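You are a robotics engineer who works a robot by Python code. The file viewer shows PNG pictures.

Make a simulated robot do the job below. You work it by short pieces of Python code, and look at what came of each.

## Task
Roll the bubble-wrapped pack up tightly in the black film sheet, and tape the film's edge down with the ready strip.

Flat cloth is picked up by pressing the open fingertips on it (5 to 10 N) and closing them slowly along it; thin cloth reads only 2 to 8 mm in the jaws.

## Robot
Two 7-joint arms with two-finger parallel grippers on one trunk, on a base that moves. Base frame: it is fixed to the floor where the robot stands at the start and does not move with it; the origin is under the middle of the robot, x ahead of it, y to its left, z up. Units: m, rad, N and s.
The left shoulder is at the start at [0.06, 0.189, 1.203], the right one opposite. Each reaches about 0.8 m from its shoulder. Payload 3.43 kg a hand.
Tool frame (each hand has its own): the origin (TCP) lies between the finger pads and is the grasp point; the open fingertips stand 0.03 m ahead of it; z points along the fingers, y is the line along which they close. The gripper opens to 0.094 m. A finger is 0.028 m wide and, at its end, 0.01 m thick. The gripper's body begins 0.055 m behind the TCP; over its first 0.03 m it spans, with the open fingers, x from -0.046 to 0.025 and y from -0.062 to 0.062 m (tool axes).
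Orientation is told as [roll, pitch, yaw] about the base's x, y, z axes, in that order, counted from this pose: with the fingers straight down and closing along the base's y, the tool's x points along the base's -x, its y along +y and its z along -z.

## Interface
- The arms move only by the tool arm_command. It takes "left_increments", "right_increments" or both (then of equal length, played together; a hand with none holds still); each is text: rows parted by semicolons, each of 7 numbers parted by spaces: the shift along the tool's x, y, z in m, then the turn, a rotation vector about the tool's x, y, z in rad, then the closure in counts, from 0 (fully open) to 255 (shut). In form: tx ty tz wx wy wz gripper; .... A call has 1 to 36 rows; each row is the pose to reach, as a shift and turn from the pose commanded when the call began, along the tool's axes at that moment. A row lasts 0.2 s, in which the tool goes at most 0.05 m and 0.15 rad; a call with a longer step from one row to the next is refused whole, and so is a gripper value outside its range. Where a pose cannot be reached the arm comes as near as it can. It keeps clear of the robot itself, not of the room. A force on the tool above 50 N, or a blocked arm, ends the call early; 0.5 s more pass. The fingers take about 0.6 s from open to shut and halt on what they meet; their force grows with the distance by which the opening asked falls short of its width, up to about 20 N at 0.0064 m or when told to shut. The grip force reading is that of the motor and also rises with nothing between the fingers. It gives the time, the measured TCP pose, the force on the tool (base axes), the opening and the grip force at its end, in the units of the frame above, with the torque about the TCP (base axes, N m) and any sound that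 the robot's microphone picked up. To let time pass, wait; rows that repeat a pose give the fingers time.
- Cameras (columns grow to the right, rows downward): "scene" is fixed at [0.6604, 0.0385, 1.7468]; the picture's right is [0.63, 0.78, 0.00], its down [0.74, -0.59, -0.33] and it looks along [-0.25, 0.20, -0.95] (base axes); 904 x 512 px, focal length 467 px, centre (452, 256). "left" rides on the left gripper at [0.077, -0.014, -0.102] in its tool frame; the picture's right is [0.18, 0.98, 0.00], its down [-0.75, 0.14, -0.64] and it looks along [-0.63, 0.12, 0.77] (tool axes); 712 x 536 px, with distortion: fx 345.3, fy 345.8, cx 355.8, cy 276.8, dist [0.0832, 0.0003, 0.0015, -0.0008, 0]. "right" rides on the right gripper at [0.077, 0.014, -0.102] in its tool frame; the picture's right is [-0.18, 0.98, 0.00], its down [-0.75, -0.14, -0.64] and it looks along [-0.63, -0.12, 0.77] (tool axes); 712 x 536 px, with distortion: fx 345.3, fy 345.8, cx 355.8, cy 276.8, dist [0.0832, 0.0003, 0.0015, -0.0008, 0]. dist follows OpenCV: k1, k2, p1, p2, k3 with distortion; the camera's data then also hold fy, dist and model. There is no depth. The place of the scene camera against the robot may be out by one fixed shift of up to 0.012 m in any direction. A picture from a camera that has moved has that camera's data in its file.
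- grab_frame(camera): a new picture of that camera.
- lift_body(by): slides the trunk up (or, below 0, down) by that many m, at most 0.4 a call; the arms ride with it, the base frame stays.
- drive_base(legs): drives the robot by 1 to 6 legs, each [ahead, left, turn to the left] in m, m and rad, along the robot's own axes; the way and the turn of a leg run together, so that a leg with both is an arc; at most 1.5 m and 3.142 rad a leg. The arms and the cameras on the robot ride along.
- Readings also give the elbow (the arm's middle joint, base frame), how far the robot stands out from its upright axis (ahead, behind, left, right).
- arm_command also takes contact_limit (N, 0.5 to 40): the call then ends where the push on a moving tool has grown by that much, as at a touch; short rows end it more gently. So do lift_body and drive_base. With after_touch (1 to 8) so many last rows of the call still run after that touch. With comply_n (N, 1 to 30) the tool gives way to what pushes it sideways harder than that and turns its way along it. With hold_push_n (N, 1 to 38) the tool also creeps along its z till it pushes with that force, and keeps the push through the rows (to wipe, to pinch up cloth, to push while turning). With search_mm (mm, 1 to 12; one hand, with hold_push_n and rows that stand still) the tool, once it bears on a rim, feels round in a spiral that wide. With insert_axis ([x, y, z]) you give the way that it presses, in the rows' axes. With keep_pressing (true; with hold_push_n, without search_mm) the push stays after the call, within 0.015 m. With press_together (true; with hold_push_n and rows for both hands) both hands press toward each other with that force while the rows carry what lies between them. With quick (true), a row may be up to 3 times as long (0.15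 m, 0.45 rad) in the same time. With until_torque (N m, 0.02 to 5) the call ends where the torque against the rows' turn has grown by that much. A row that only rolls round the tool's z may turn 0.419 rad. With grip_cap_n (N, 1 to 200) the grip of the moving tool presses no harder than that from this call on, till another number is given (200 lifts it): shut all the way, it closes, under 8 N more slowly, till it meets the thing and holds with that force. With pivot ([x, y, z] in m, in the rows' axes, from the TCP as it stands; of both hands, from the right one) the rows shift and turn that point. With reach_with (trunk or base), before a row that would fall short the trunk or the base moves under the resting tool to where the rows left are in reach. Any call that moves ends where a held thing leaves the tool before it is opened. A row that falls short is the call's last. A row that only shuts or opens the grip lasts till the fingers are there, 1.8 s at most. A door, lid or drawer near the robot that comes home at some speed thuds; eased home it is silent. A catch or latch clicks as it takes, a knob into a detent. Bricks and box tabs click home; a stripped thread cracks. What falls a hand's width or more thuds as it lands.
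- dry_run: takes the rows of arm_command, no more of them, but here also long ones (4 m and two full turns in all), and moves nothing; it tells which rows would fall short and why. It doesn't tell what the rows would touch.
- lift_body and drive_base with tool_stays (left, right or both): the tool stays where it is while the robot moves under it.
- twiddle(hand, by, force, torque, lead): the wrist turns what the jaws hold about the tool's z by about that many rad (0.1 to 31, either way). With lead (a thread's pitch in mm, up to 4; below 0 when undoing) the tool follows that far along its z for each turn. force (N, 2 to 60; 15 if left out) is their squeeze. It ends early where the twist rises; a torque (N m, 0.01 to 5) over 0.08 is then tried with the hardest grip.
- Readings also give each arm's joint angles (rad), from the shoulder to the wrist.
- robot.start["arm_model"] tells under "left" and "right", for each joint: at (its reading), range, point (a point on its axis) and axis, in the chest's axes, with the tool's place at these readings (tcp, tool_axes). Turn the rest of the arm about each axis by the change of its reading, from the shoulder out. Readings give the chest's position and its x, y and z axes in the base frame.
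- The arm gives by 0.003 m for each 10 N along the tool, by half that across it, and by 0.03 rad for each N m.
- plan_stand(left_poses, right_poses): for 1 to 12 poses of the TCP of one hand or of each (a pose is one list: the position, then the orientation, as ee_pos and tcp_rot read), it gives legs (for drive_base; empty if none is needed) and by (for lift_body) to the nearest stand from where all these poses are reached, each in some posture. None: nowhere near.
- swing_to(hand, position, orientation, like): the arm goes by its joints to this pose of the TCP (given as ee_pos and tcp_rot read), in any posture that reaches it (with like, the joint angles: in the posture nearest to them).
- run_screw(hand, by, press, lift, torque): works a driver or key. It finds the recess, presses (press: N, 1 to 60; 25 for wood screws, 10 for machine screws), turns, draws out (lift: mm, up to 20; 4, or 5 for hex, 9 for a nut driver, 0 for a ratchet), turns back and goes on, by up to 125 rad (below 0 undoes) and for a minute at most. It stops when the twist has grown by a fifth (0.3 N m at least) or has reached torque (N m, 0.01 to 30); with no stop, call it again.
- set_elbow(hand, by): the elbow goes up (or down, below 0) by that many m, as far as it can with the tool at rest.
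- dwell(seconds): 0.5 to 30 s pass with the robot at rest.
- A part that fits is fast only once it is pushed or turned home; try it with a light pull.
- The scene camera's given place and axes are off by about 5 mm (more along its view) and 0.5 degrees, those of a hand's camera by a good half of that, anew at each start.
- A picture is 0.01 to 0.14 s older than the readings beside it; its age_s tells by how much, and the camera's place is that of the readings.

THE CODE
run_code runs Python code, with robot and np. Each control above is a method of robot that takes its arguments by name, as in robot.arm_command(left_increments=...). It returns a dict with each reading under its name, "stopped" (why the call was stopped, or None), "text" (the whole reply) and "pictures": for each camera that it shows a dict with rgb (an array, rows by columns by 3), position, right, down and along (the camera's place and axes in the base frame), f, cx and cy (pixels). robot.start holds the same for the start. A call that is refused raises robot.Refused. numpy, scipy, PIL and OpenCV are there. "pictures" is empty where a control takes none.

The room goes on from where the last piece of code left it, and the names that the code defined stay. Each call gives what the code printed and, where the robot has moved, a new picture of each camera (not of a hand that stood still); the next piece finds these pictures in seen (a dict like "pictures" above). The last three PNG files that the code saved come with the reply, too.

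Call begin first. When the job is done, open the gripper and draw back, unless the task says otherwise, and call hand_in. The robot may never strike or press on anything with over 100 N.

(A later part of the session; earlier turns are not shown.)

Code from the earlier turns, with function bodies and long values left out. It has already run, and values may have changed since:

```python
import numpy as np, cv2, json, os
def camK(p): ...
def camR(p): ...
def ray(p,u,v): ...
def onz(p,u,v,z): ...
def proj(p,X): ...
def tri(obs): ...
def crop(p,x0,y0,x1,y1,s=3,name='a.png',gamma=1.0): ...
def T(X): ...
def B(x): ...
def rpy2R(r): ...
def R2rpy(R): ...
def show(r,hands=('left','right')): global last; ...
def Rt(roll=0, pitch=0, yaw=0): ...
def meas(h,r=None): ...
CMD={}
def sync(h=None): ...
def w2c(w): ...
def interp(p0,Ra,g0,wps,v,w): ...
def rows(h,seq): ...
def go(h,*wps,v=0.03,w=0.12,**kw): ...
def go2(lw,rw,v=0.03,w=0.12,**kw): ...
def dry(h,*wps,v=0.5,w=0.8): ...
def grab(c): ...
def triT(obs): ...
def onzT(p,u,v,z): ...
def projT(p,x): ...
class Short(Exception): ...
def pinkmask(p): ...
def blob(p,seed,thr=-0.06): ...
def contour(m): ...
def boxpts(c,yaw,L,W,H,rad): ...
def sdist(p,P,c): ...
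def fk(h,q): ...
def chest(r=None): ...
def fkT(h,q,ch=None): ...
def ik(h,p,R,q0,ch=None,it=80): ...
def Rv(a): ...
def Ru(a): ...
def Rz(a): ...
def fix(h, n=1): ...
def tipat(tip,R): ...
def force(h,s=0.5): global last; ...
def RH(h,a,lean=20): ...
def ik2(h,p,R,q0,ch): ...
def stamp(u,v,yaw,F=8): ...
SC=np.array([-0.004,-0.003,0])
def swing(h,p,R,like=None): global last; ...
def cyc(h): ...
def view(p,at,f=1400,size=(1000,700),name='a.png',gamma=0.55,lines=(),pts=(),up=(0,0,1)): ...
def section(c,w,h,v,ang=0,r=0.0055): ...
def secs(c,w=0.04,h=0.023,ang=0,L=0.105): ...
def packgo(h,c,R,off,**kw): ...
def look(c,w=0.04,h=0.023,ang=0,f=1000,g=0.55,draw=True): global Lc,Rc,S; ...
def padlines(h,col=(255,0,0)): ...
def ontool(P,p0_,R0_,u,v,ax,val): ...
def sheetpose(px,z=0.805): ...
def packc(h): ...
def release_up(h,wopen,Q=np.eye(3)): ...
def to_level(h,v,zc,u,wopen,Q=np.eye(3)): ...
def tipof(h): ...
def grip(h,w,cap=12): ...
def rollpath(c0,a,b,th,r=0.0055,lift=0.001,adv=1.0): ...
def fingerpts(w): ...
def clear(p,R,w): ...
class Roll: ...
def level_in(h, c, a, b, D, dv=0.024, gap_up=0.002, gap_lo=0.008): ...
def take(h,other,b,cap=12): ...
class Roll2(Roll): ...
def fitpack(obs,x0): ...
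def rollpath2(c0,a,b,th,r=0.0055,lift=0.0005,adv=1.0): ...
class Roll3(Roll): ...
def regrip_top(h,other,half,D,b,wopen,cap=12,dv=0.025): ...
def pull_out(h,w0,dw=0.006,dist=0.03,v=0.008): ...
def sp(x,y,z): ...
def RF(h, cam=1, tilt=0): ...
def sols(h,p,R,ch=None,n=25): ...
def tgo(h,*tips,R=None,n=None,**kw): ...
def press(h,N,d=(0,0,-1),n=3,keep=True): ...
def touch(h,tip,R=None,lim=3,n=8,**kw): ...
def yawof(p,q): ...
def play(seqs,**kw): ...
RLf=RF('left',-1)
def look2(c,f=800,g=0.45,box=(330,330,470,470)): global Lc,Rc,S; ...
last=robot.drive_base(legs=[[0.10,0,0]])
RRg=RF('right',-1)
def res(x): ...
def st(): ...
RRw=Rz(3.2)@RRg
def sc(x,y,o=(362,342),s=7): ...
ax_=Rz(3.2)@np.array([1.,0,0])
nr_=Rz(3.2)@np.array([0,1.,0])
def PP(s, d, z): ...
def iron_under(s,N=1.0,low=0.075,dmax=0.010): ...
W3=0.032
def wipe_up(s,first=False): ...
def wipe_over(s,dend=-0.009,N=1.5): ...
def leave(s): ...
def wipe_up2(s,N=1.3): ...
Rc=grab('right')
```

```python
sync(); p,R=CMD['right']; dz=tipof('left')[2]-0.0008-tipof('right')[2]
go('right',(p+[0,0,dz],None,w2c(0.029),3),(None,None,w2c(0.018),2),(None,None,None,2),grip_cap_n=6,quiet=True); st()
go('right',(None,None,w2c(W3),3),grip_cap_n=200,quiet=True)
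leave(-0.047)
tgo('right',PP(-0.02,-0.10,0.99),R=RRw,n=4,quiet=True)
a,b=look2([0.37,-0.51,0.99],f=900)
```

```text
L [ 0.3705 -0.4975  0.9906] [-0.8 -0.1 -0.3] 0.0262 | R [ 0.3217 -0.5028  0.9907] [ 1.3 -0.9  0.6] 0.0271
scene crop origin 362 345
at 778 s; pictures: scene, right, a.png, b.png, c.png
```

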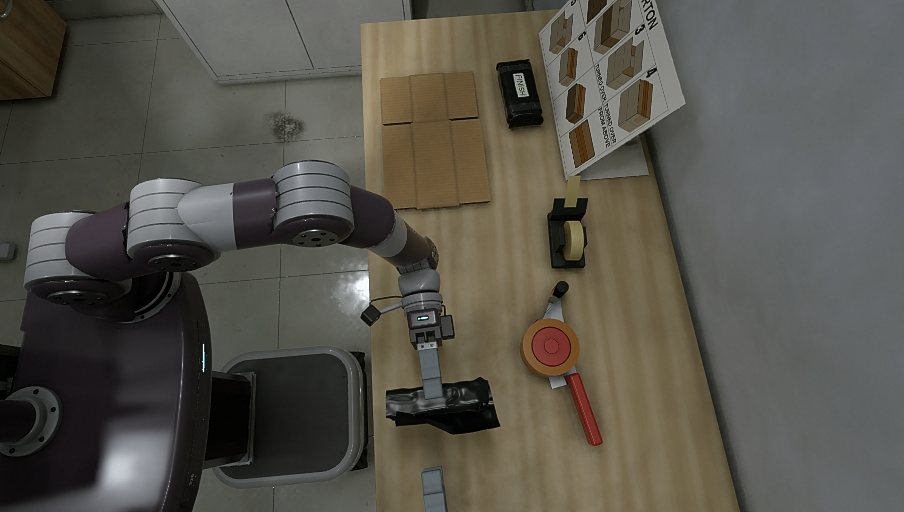

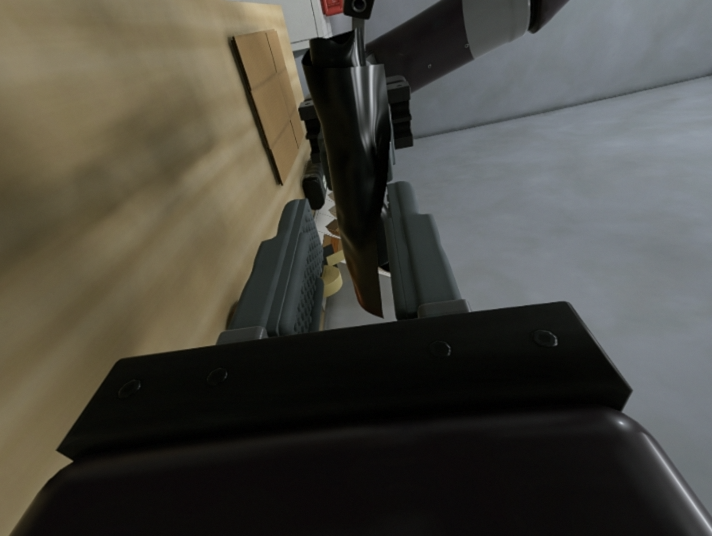

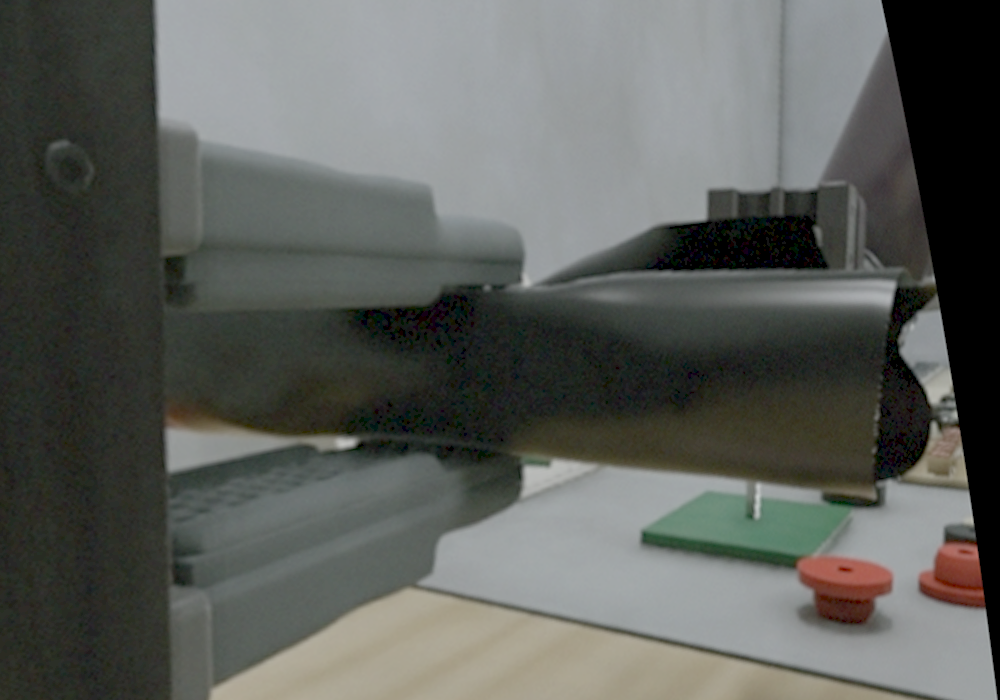

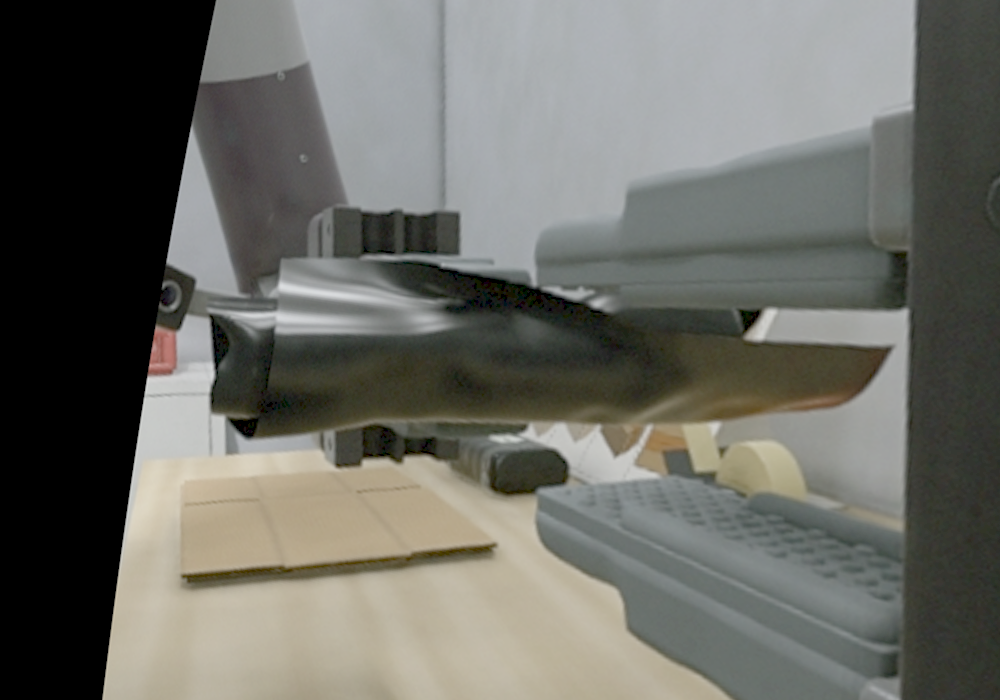

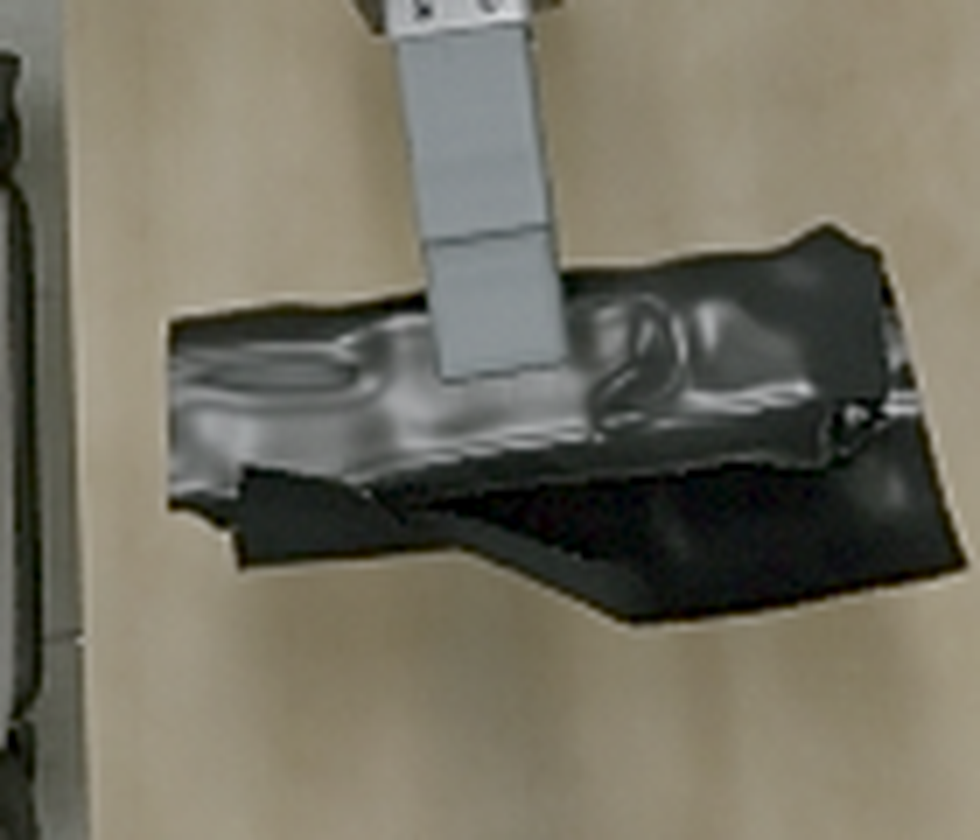

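```python
def wipe_up3(s,N=1.3):
    sync(); zp=tipof('left')[2]
    tgo('right',PP(s,-0.085,zp-0.056),R=RRw,n=5,quiet=True); fix('right')
    tgo('right',PP(s,-0.030,zp-0.056),PP(s,-0.029,zp-0.034),R=RRw,n=5,contact_limit=4,quiet=True); sync()
    touch('right',PP(s,-0.015,zp-0.012-W3/2),R=RRw,lim=1.2,n=9,quiet=True)
    p,R=CMD['right']; dz=zp+0.006-W3/2-tipof('right')[2]
    go('right',(None,None,None,2),(p+[0,0,dz],None,None,10),hold_push_n=N,quiet=True); st()
    print('   d',(tipof('right')-PP(0,0,0))@nr_)
wipe_up3(0.046)
wipe_over(0.046,dend=-0.004,N=1.0)
sync(); p,R=CMD['right']; dz=tipof('left')[2]-0.0005-tipof('right')[2]
go('right',(p+[0,0,dz],None,w2c(0.029),3),(None,None,w2c(0.018),2),(None,None,None,2),grip_cap_n=6,quiet=True); st()
a,b=look2([0.39,-0.51,0.99],f=900)
```

```text
t=785.2 stop=stopped in row 6 (right hand): touch
 right T=[ 0.4203 -0.5481  0.9572] z=[-0.05  1.   -0.  ] F=[-0.3 -1.2  0.3] w=0.0320 gf=0.0
  touch [ 0.4186 -0.5182  0.9572]
   L [ 0.3707 -0.4968  0.9899] [-0.3  1.9  0.4] 0.0262 | R [ 0.4189 -0.5166  0.979 ] [-0.  -1.4 -0.4] 0.0322
   d -0.02254364967930258
   L [ 0.3708 -0.4968  0.9898] [ 0.9  0.6 -0.7] 0.0262 | R [ 0.4169 -0.5119  0.9914] [-0.5  1.   0.6] 0.0325
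   L [ 0.3708 -0.4967  0.9898] [ 0.6  1.3 -0.1] 0.0262 | R [ 0.416  -0.4981  0.989 ] [-0.6 -0.8  0.4] 0.0325
   L [ 0.3708 -0.4978  0.9893] [1.4 1.  0. ] 0.0262 | R [ 0.4158 -0.4982  0.9884] [-0.1 -0.6  0.3] 0.0264
scene crop origin 375 344
at 794 s; pictures: scene, right, a.png, b.png, c.png
```

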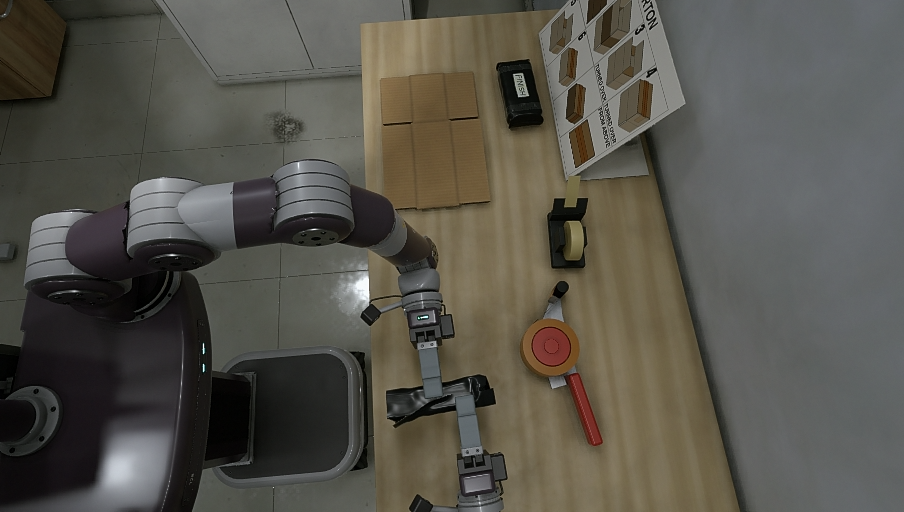

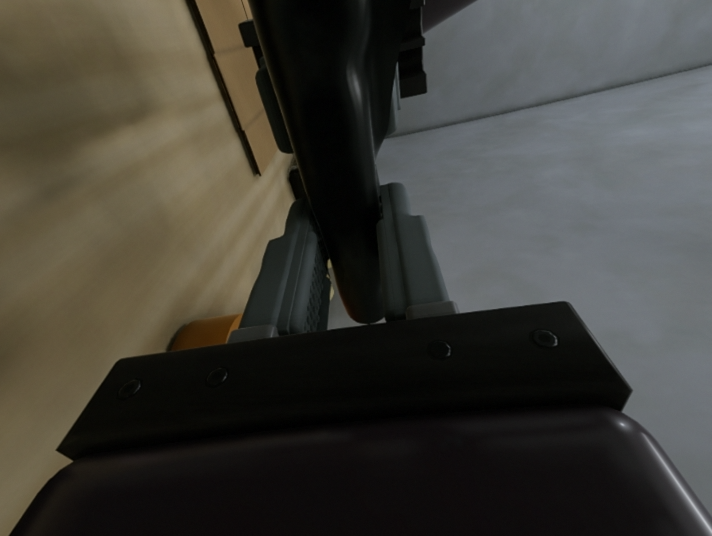

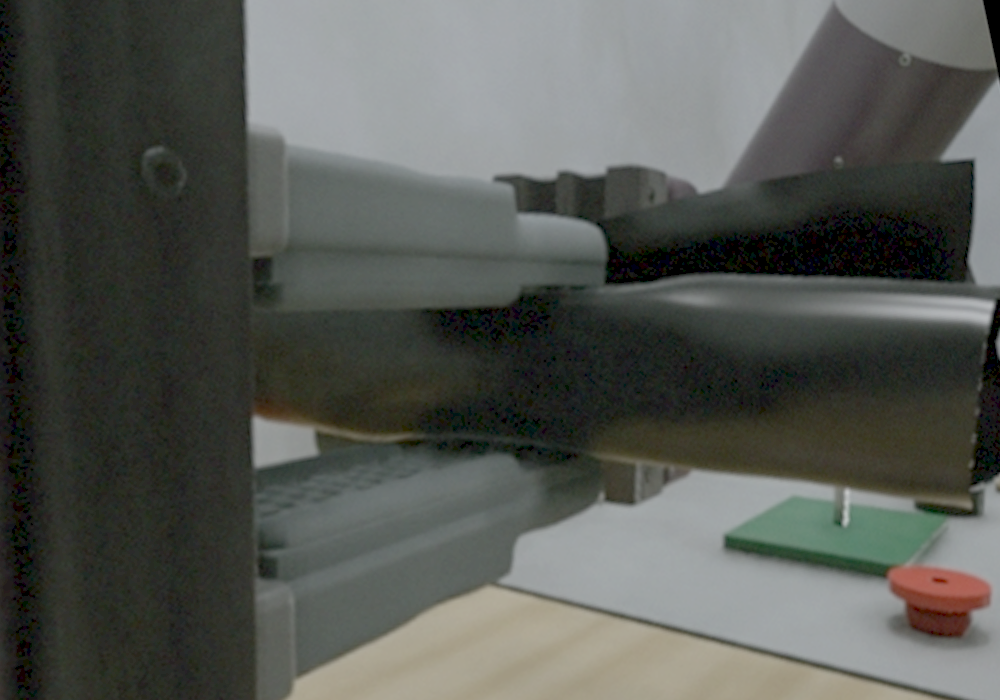

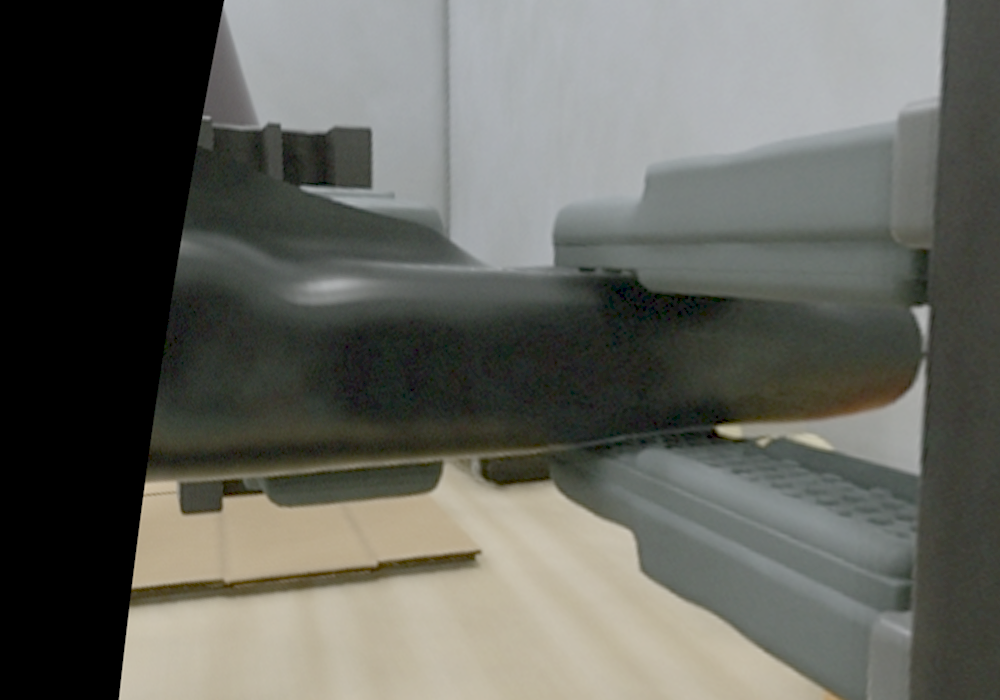

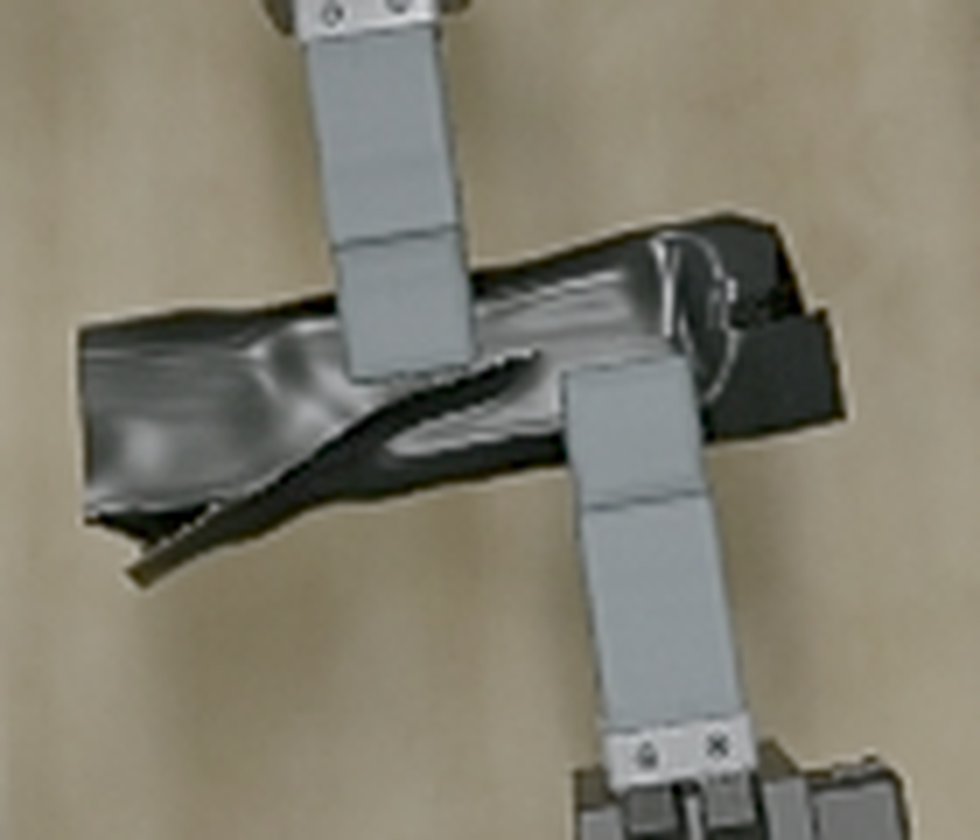

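```python
go('right',(None,None,w2c(W3),3),grip_cap_n=200,quiet=True)
leave(0.046)
tgo('right',PP(0.046,-0.085,0.99),R=RRw,n=2,quiet=True)
wipe_up3(-0.005,N=2)
wipe_over(-0.005,dend=-0.007,N=1.5)
a,b=look2([0.37,-0.51,0.99],f=900)
```

```text
t=805.7 stop=stopped in row 6 (right hand): touch
 right T=[ 0.3686 -0.5511  0.9568] z=[-0.06  1.    0.  ] F=[-0.5 -1.1 -0.2] w=0.0324 gf=0.0
  touch [ 0.3669 -0.5211  0.9569]
   L [ 0.3705 -0.4977  0.9896] [-0.5  1.   0.2] 0.0262 | R [ 0.366  -0.5199  0.9789] [-0.1 -0.8 -1. ] 0.0323
   d -0.02188490928566257
   L [ 0.3707 -0.498   0.9896] [-0.5  0.2 -0.2] 0.0262 | R [ 0.3664 -0.5128  0.9901] [-0.3 -0.7 -0.6] 0.0321
   L [ 0.3707 -0.4979  0.9895] [ 0.1 -0.7  0.2] 0.0262 | R [ 0.367  -0.5058  0.9882] [-0.6 -0.8  0. ] 0.0321
scene crop origin 362 345
at 812 s; pictures: scene, right, a.png, b.png, c.png
```

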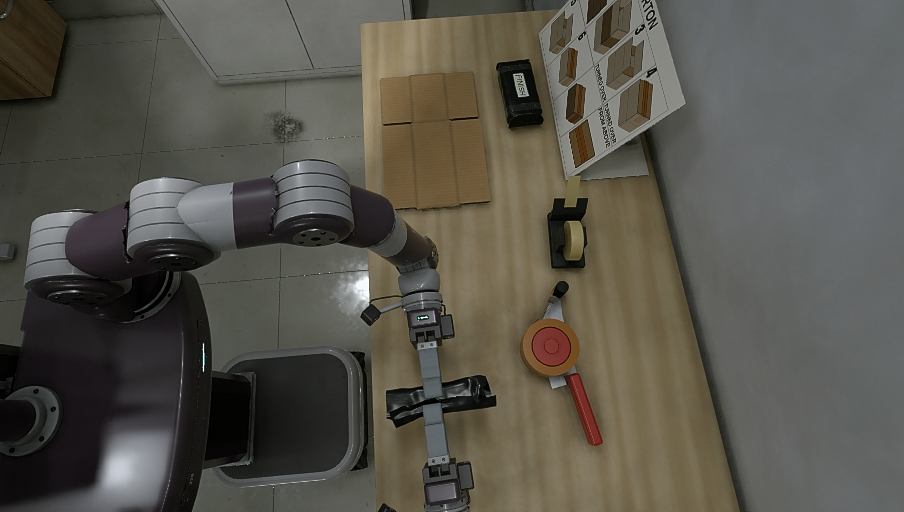

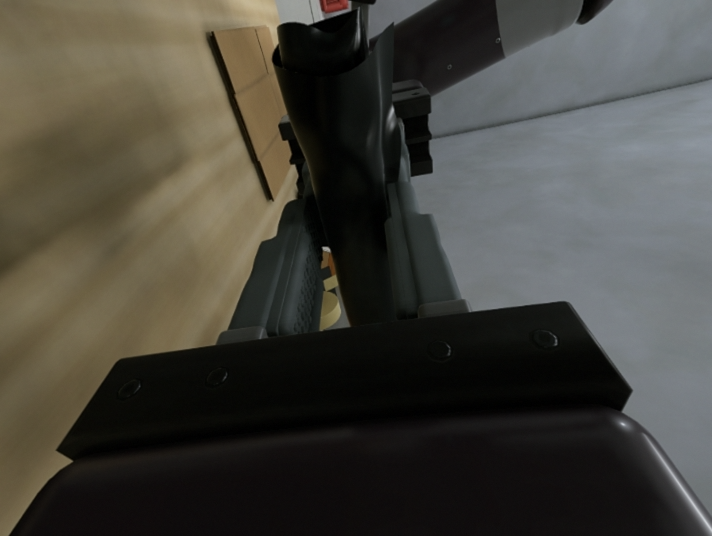

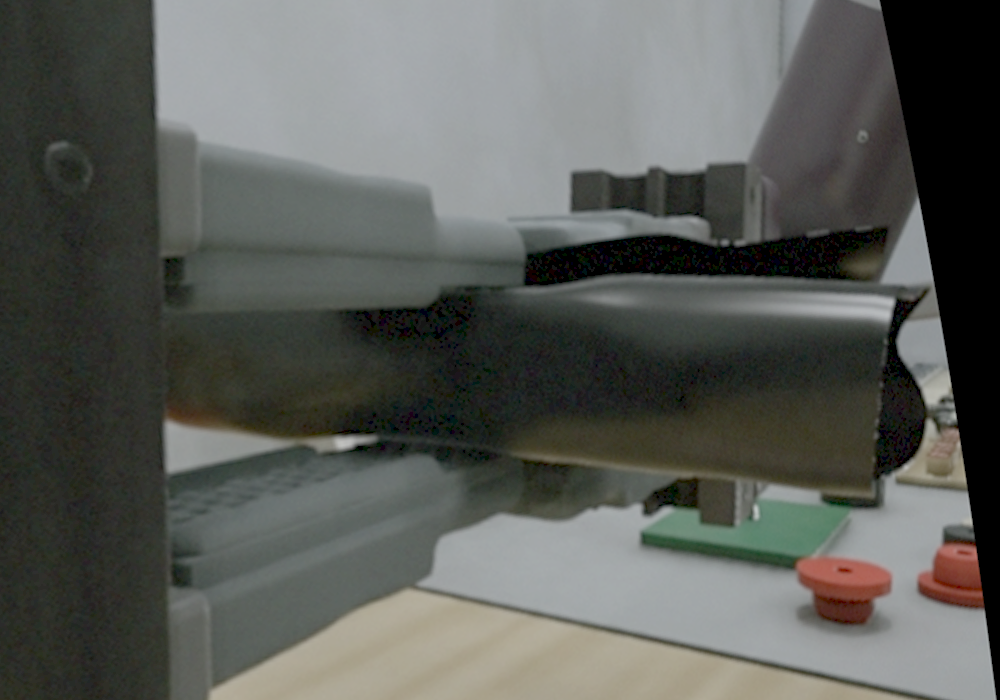

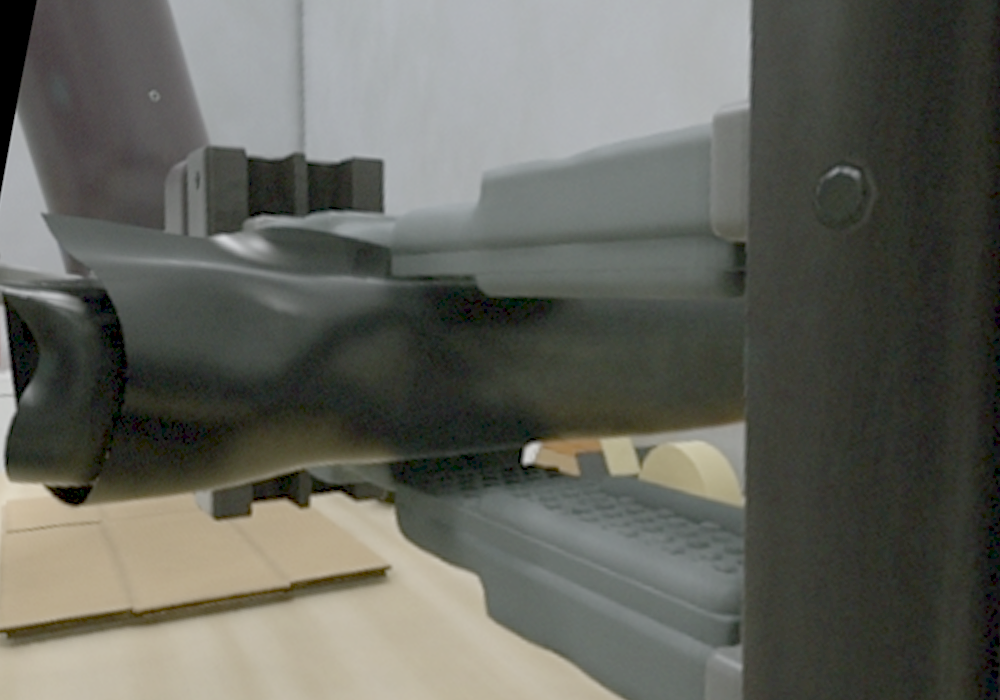

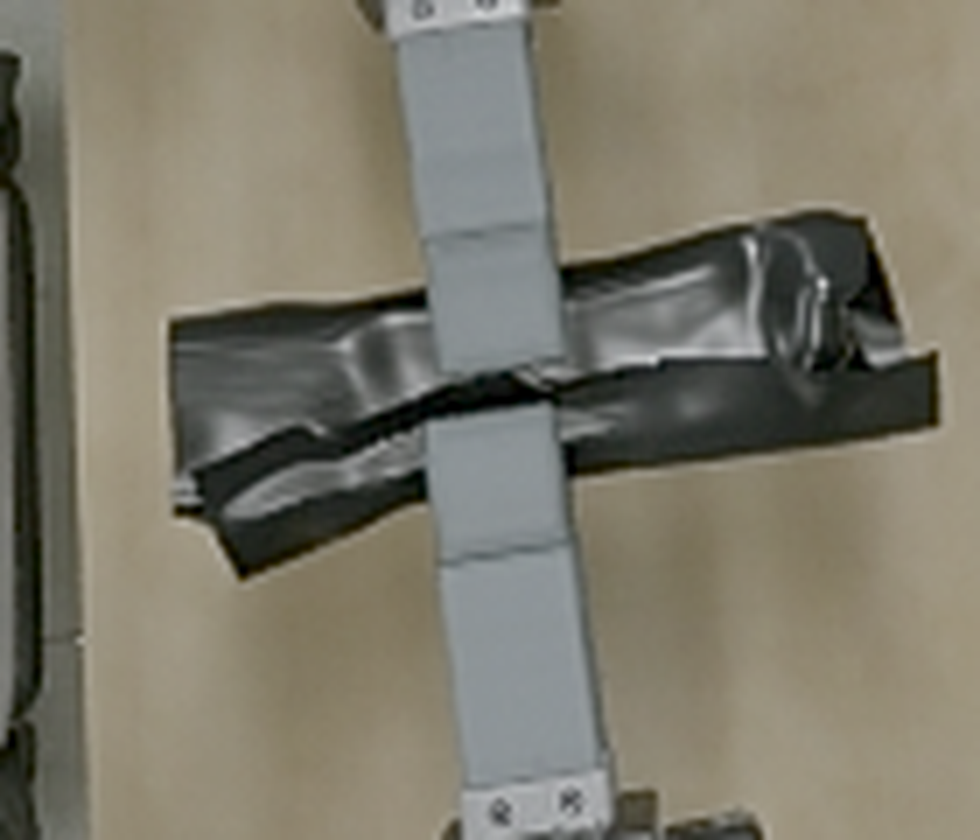

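```python
sync(); z=tipof('right')[2]
tgo('right',PP(-0.003,-0.007,z+0.0008),R=RRw,n=1,quiet=True)
tgo('right',PP(0.032,-0.007,z+0.0008),PP(0.032,-0.003,z+0.0005),R=RRw,n=6,contact_limit=4,quiet=True); st()
p,R=CMD['right']; dz=tipof('left')[2]-0.0002-tipof('right')[2]
go('right',(p+[0,0,dz],None,w2c(0.029),3),(None,None,w2c(0.016),2),(None,None,None,3),grip_cap_n=11,quiet=True); st()
# roll frame in the right hand: origin = pack middle
cen=PP(0,-0.002,tipof('left')[2]); pR,RRm=meas('right'); OFFR=RRm.T@(cen-pR); RELR=RRm.T@np.column_stack([ax_,nr_,[0,0,1]]); print(OFFR,RELR.round(3))
p,R=CMD['left']
go('left',(None,None,w2c(0.033),3),(None,None,None,1),(p+nr_*0.03,None,None,4),(p+nr_*0.09,None,None,4),grip_cap_n=200,quiet=True); st()
a,b=look2([0.37,-0.50,0.99],f=1000)
```

```text
L [ 0.3708 -0.4978  0.9893] [-0.4  0.8 -0.4] 0.0262 | R [ 0.4028 -0.5002  0.9874] [ 1.3 -0.3  1. ] 0.0322
   L [ 0.3709 -0.498   0.9895] [ 1.  -0.8 -0.6] 0.0262 | R [ 0.4026 -0.4988  0.9904] [-0.1 -1.3  0.2] 0.0263
[ 0.0316 -0.0011  0.0306] [[-1.    -0.002  0.003]
 [ 0.003  0.002  1.   ]
 [-0.002  1.    -0.002]]
   L [ 0.3658 -0.4062  0.9898] [-0.1  0.2 -0.6] 0.0333 | R [ 0.4028 -0.4986  0.9904] [-0.2  1.1 -0.4] 0.0263
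scene crop origin 362 339
at 826 s; pictures: scene, right, left, a.png, b.png, c.png
```

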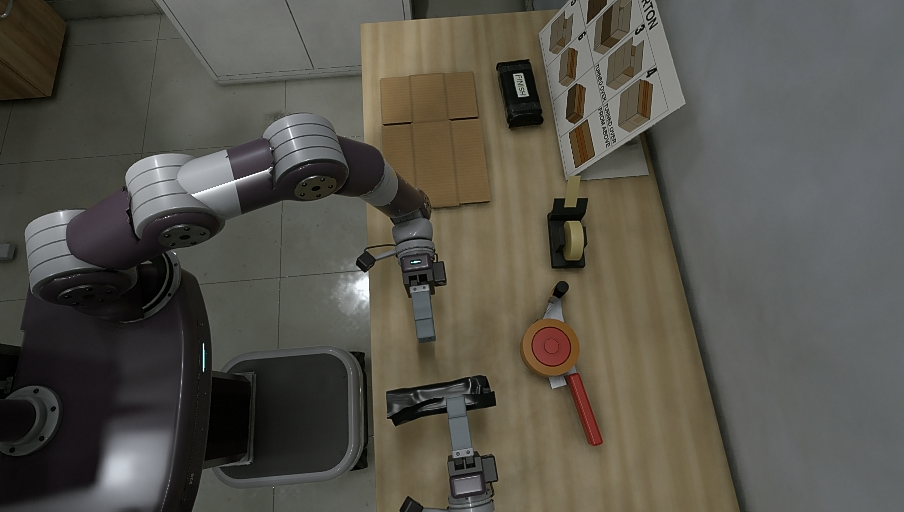

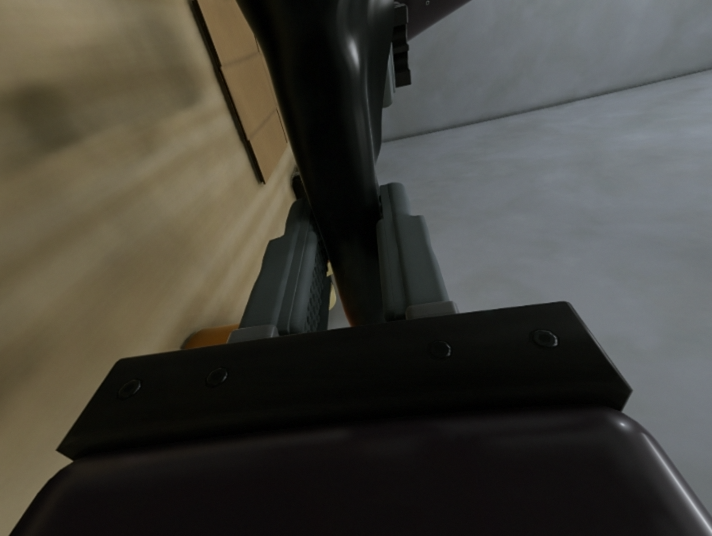

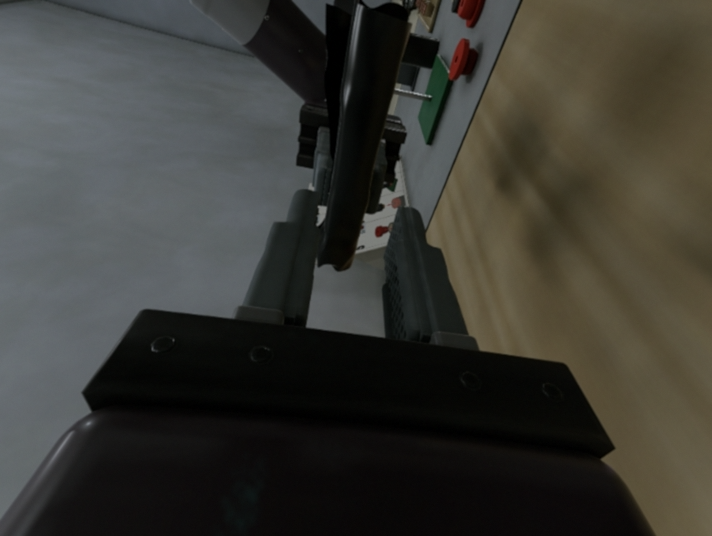

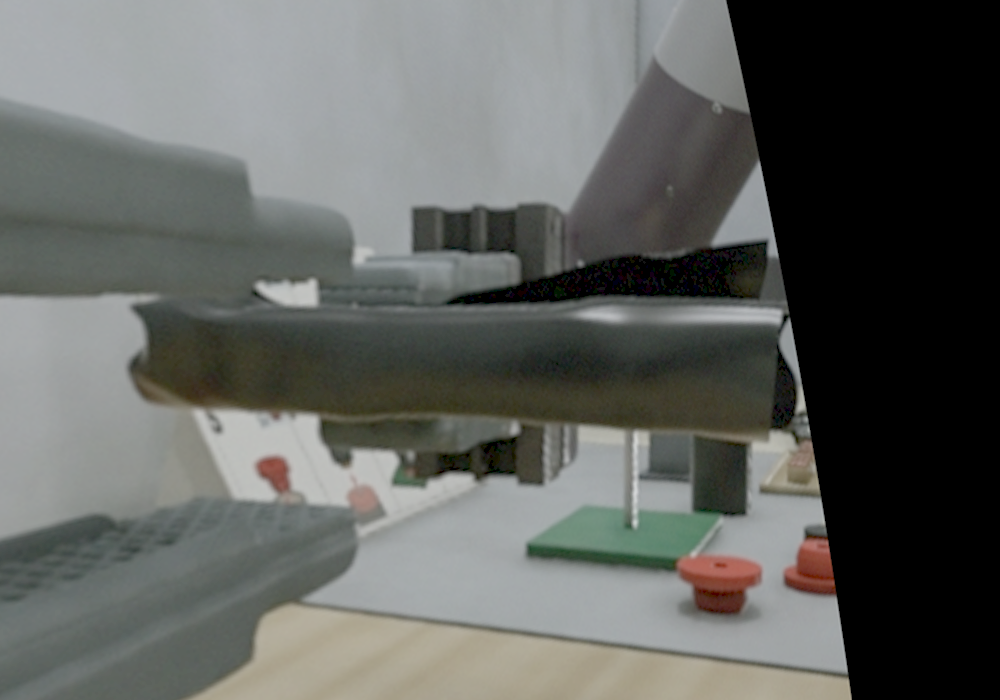

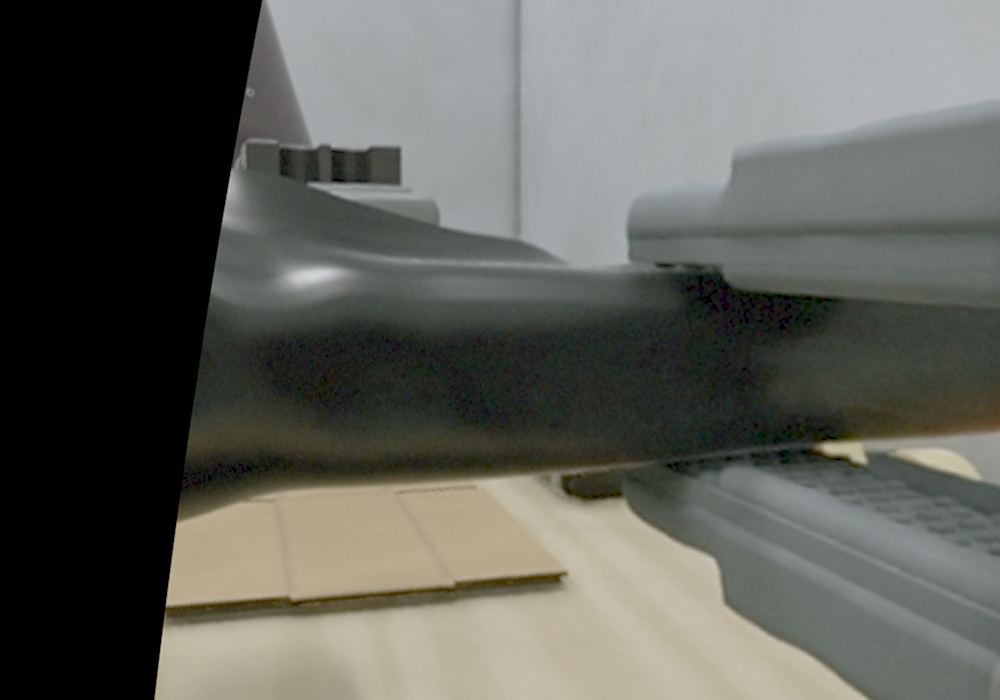

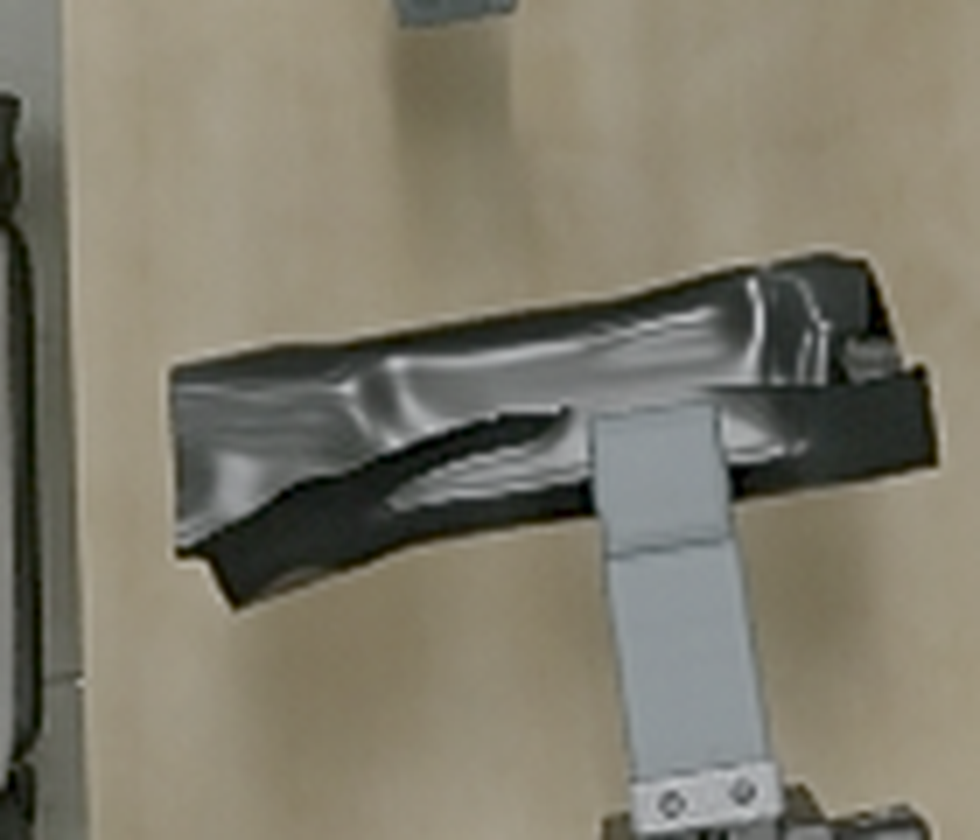

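```python
S=grab('scene'); crop(S,150,300,420,512,4,'a.png',0.5); crop(S,500,0,720,290,3,'b.png',0.8)
print(chest()[0],last['stands out'],robot.start.get('stands out'),last['trunk travel left (down, up)'])
for z in (0.2,0.3,0.4): print(z,'column foot',onzT(S,256,420,z),'base front',onzT(S,366,420,z))
for z in (1.0,1.1,1.2): print(z,'trunk front',onzT(S,212,380,z))
print('sign bottom',onzT(S,569,179,0.8)+SC,onzT(S,540,35,0.8)+SC, 'stand back',onzT(S,648,175,0.8)+SC)
for z in (1.0,1.05,1.1): print(z,'sign top',onzT(S,685,102,z)+SC)
tdir=np.array([0.02,0.61,0.79]); tdir/=np.linalg.norm(tdir); twid=np.array([1.,-0.02,-0.02]); twid-=tdir*(twid@tdir); twid/=np.linalg.norm(twid); tnor=np.cross(twid,tdir); print(tnor)
ttip=np.array([0.6795,-0.098,0.9235])
def Rtape(phi):  # phi=0: from the tip end, camera toward the robot; 90: from the robot's side
    z=-tdir*np.cos(np.radians(phi))+twid*np.sin(np.radians(phi)); y=tnor*1.0
    x=np.cross(y,z); return np.column_stack([x,y,z])
print(Rtape(0).round(2),RF('left',-1))
for phi in (0,20,45):
    R=Rtape(phi); p=ttip-tdir*0.004
    best=[]
    for cu in (0.0,0.05,0.10,0.15):
        row=[]
        for cv in (-0.4,-0.25,-0.1):
            for cz in (1.1,1.2):
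                s=sols('left',p,R,(np.array([cu,cv,cz]),np.eye(3)),n=4); row.append(round(float(s[0][0]),2) if s else None)
        print(phi,cu,row)
```

```text
[-0.1188 -0.4786  1.1854] [0.591, 0.263, 0.348, 0.291] [0.509, 0.23, 0.292, 0.27] [-0.758, 0.232]
0.2 column foot [-0.2095 -0.4837  0.2   ] base front [ 0.1332 -0.5125  0.2   ]
0.3 column foot [-0.17   -0.4864  0.3   ] base front [ 0.1506 -0.5134  0.3   ]
0.4 column foot [-0.1304 -0.4891  0.4   ] base front [ 0.168  -0.5142  0.4   ]
1.0 trunk front [ 0.0358 -0.4405  1.    ]
1.1 trunk front [ 0.0848 -0.4518  1.1   ]
1.2 trunk front [ 0.1339 -0.4632  1.2   ]
sign bottom [ 0.7062 -0.0412  0.8   ] [0.7005 0.3746 0.8   ] stand back [ 0.8875 -0.0462  0.8   ]
1.0 sign top [0.889  0.0005 1.    ]
1.05 sign top [ 0.8561 -0.0349  1.05  ]
1.1 sign top [ 0.8233 -0.0703  1.1   ]
[-0.0036 -0.7915  0.6112]
[[ 1.   -0.   -0.02]
 [-0.02 -0.79 -0.61]
 [-0.01  0.61 -0.79]] [[-1.  0.  0.]
 [ 0.  0. -1.]
 [ 0. -1.  0.]]
0 0.0 [None, None, None, None, None, None]
0 0.05 [None, None, None, 0.28, None, 0.07]
0 0.1 [None, None, 0.42, None, 0.09, 0.58]
0 0.15 [None, None, 0.47, 0.32, 0.6, 0.68]
20 0.0 [None, None, None, 0.41, 0.23, 0.27]
20 0.05 [0.11, 0.06, 0.36, 0.39, 0.24, 0.37]
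20 0.1 [0.06, 0.1, 0.17, 0.45, 0.05, 0.92]
20 0.15 [0.03, 0.66, 0.07, 0.27, 0.72, 0.97]
45 0.0 [0.48, 0.14, 0.63, 0.79, 0.96, 0.51]
45 0.05 [0.61, 0.36, 0.8, 0.54, 0.59, 0.98]
45 0.1 [0.42, 1.03, 0.89, 0.41, 0.69, None]
45 0.15 [0.12, 0.04, 0.16, 0.12, 0.64, None]
at 826 s; pictures: a.png, b.png
```

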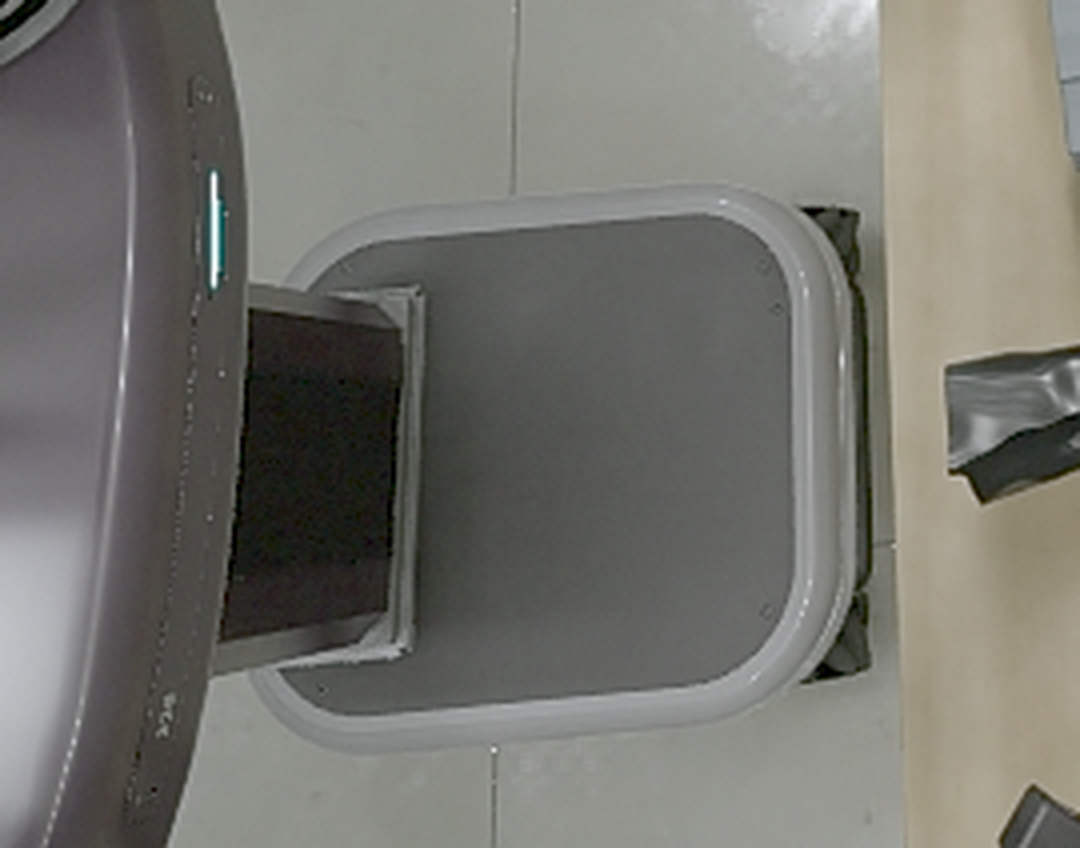

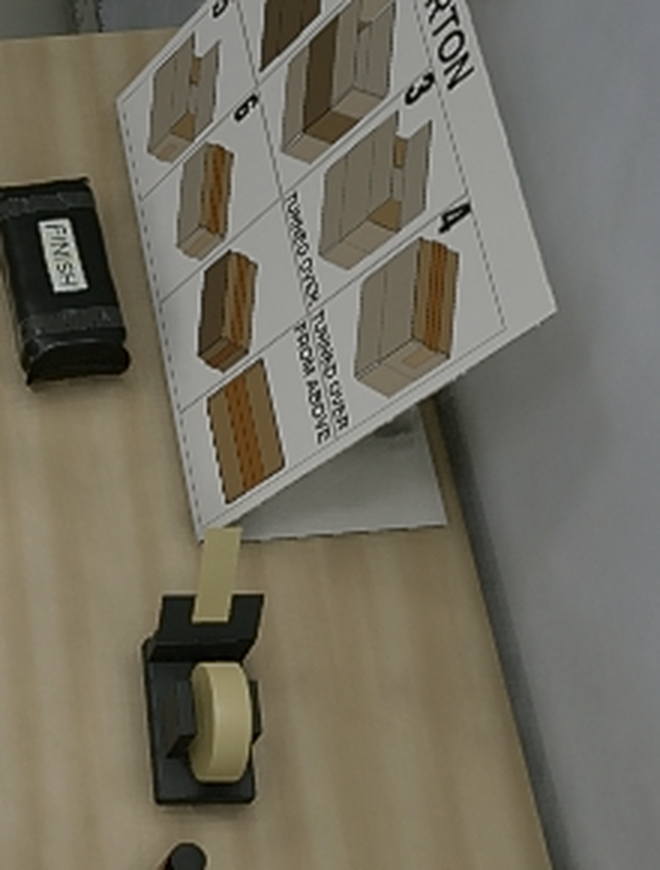

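```python
sync()
RLt=Ru(52)@RLf
go('left',(tipat([0.30,-0.33,1.02],RLt),RLt,w2c(0.02)),v=0.02,w=0.1)
go('right',(tipat([0.27,-0.60,1.0],RRg),RRg),v=0.015,w=0.1)
print(last['stands out'],last['left_elbow'],last['right_elbow'])
c0,_=chest()
last=robot.drive_base(legs=[[0,float(-0.20-c0[1]),0]]); sync(); show(last); print(chest()[0])
Lc=grab('left'); S=grab('scene')
```

```text
t=828.1 stop=None
 left T=[ 0.3003 -0.3127  1.0427] z=[ 0.   -0.62 -0.79] F=[-0.3  0.6  0.1] w=0.0200 gf=0.0
t=831.0 stop=None
 right T=[ 0.2678 -0.6318  0.9986] z=[0. 1. 0.] F=[ 1.1 -0.1 -1.3] w=0.0263 gf=9.7
[0.472, 0.263, 0.355, 0.399] [0.2718, -0.0122, 1.4235] [0.7718, -0.2858, 1.2589]
t=840.3 stop=None
 left T=[ 0.3012 -0.038   1.0439] z=[ 0.01 -0.62 -0.79] F=[-0.4  0.2 -1. ] w=0.0200 gf=0.1
 right T=[ 0.2691 -0.3564  0.9983] z=[-0.  1.  0.] F=[-0.3  0.1 -0.6] w=0.0263 gf=9.9
[-0.1185 -0.2063  1.1857]
at 840 s; pictures: scene, right, left
```

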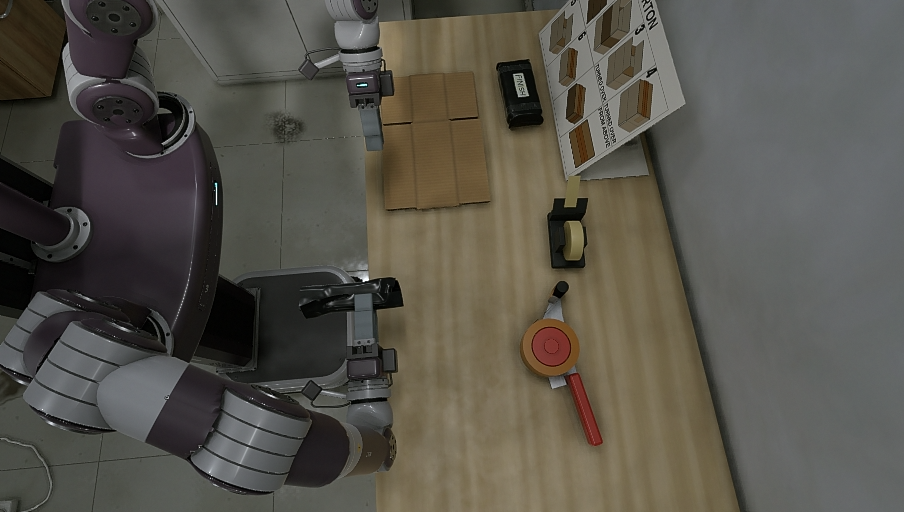

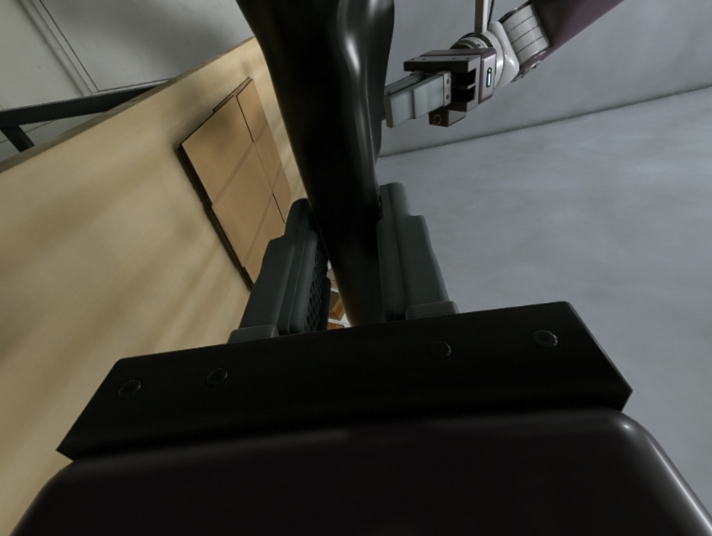

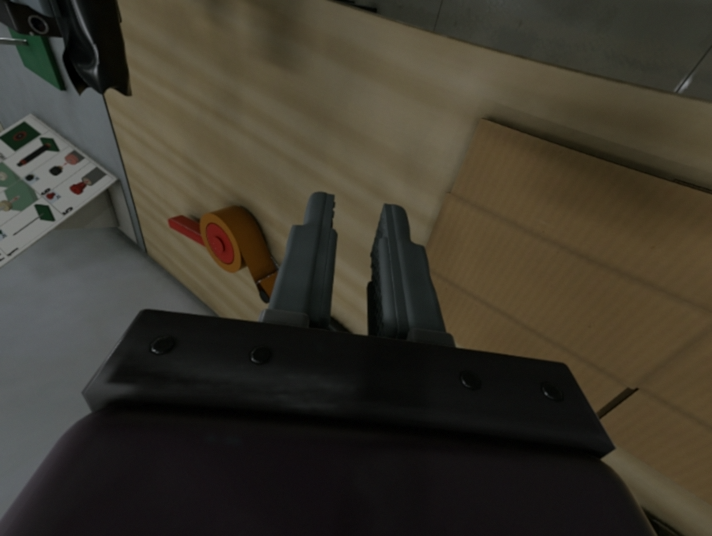

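```python
last=robot.drive_base(legs=[[0.24,0,0]]); sync(); show(last); print(chest()[0],last['stopped'],last['stands out'])
def Rtp(): 
    z=-tdir; y=-tnor; return np.column_stack([np.cross(y,z),y,z])
RT0=Rtp(); print(RT0.round(3))
dry('left',(tipat(ttip+tdir*0.06,RT0),RT0),(tipat(ttip-tdir*0.033,RT0),RT0),v=0.02,w=0.1)
```

```text
t=847.6 stop=None
 left T=[ 0.541  -0.0385  1.0422] z=[ 0.   -0.62 -0.79] F=[ 0.   1.  -0.3] w=0.0200 gf=0.0
 right T=[ 0.5115 -0.3569  0.9966] z=[-0.  1.  0.] F=[-0.3  0.6 -1.1] w=0.0263 gf=10.2
[ 0.122  -0.2068  1.1868] None [0.475, 0.249, 0.355, 0.399]
[[-1.     0.004 -0.02 ]
 [ 0.015  0.791 -0.611]
 [ 0.014 -0.611 -0.791]]
every row is in reach
at 848 s; pictures: scene, right, left
```

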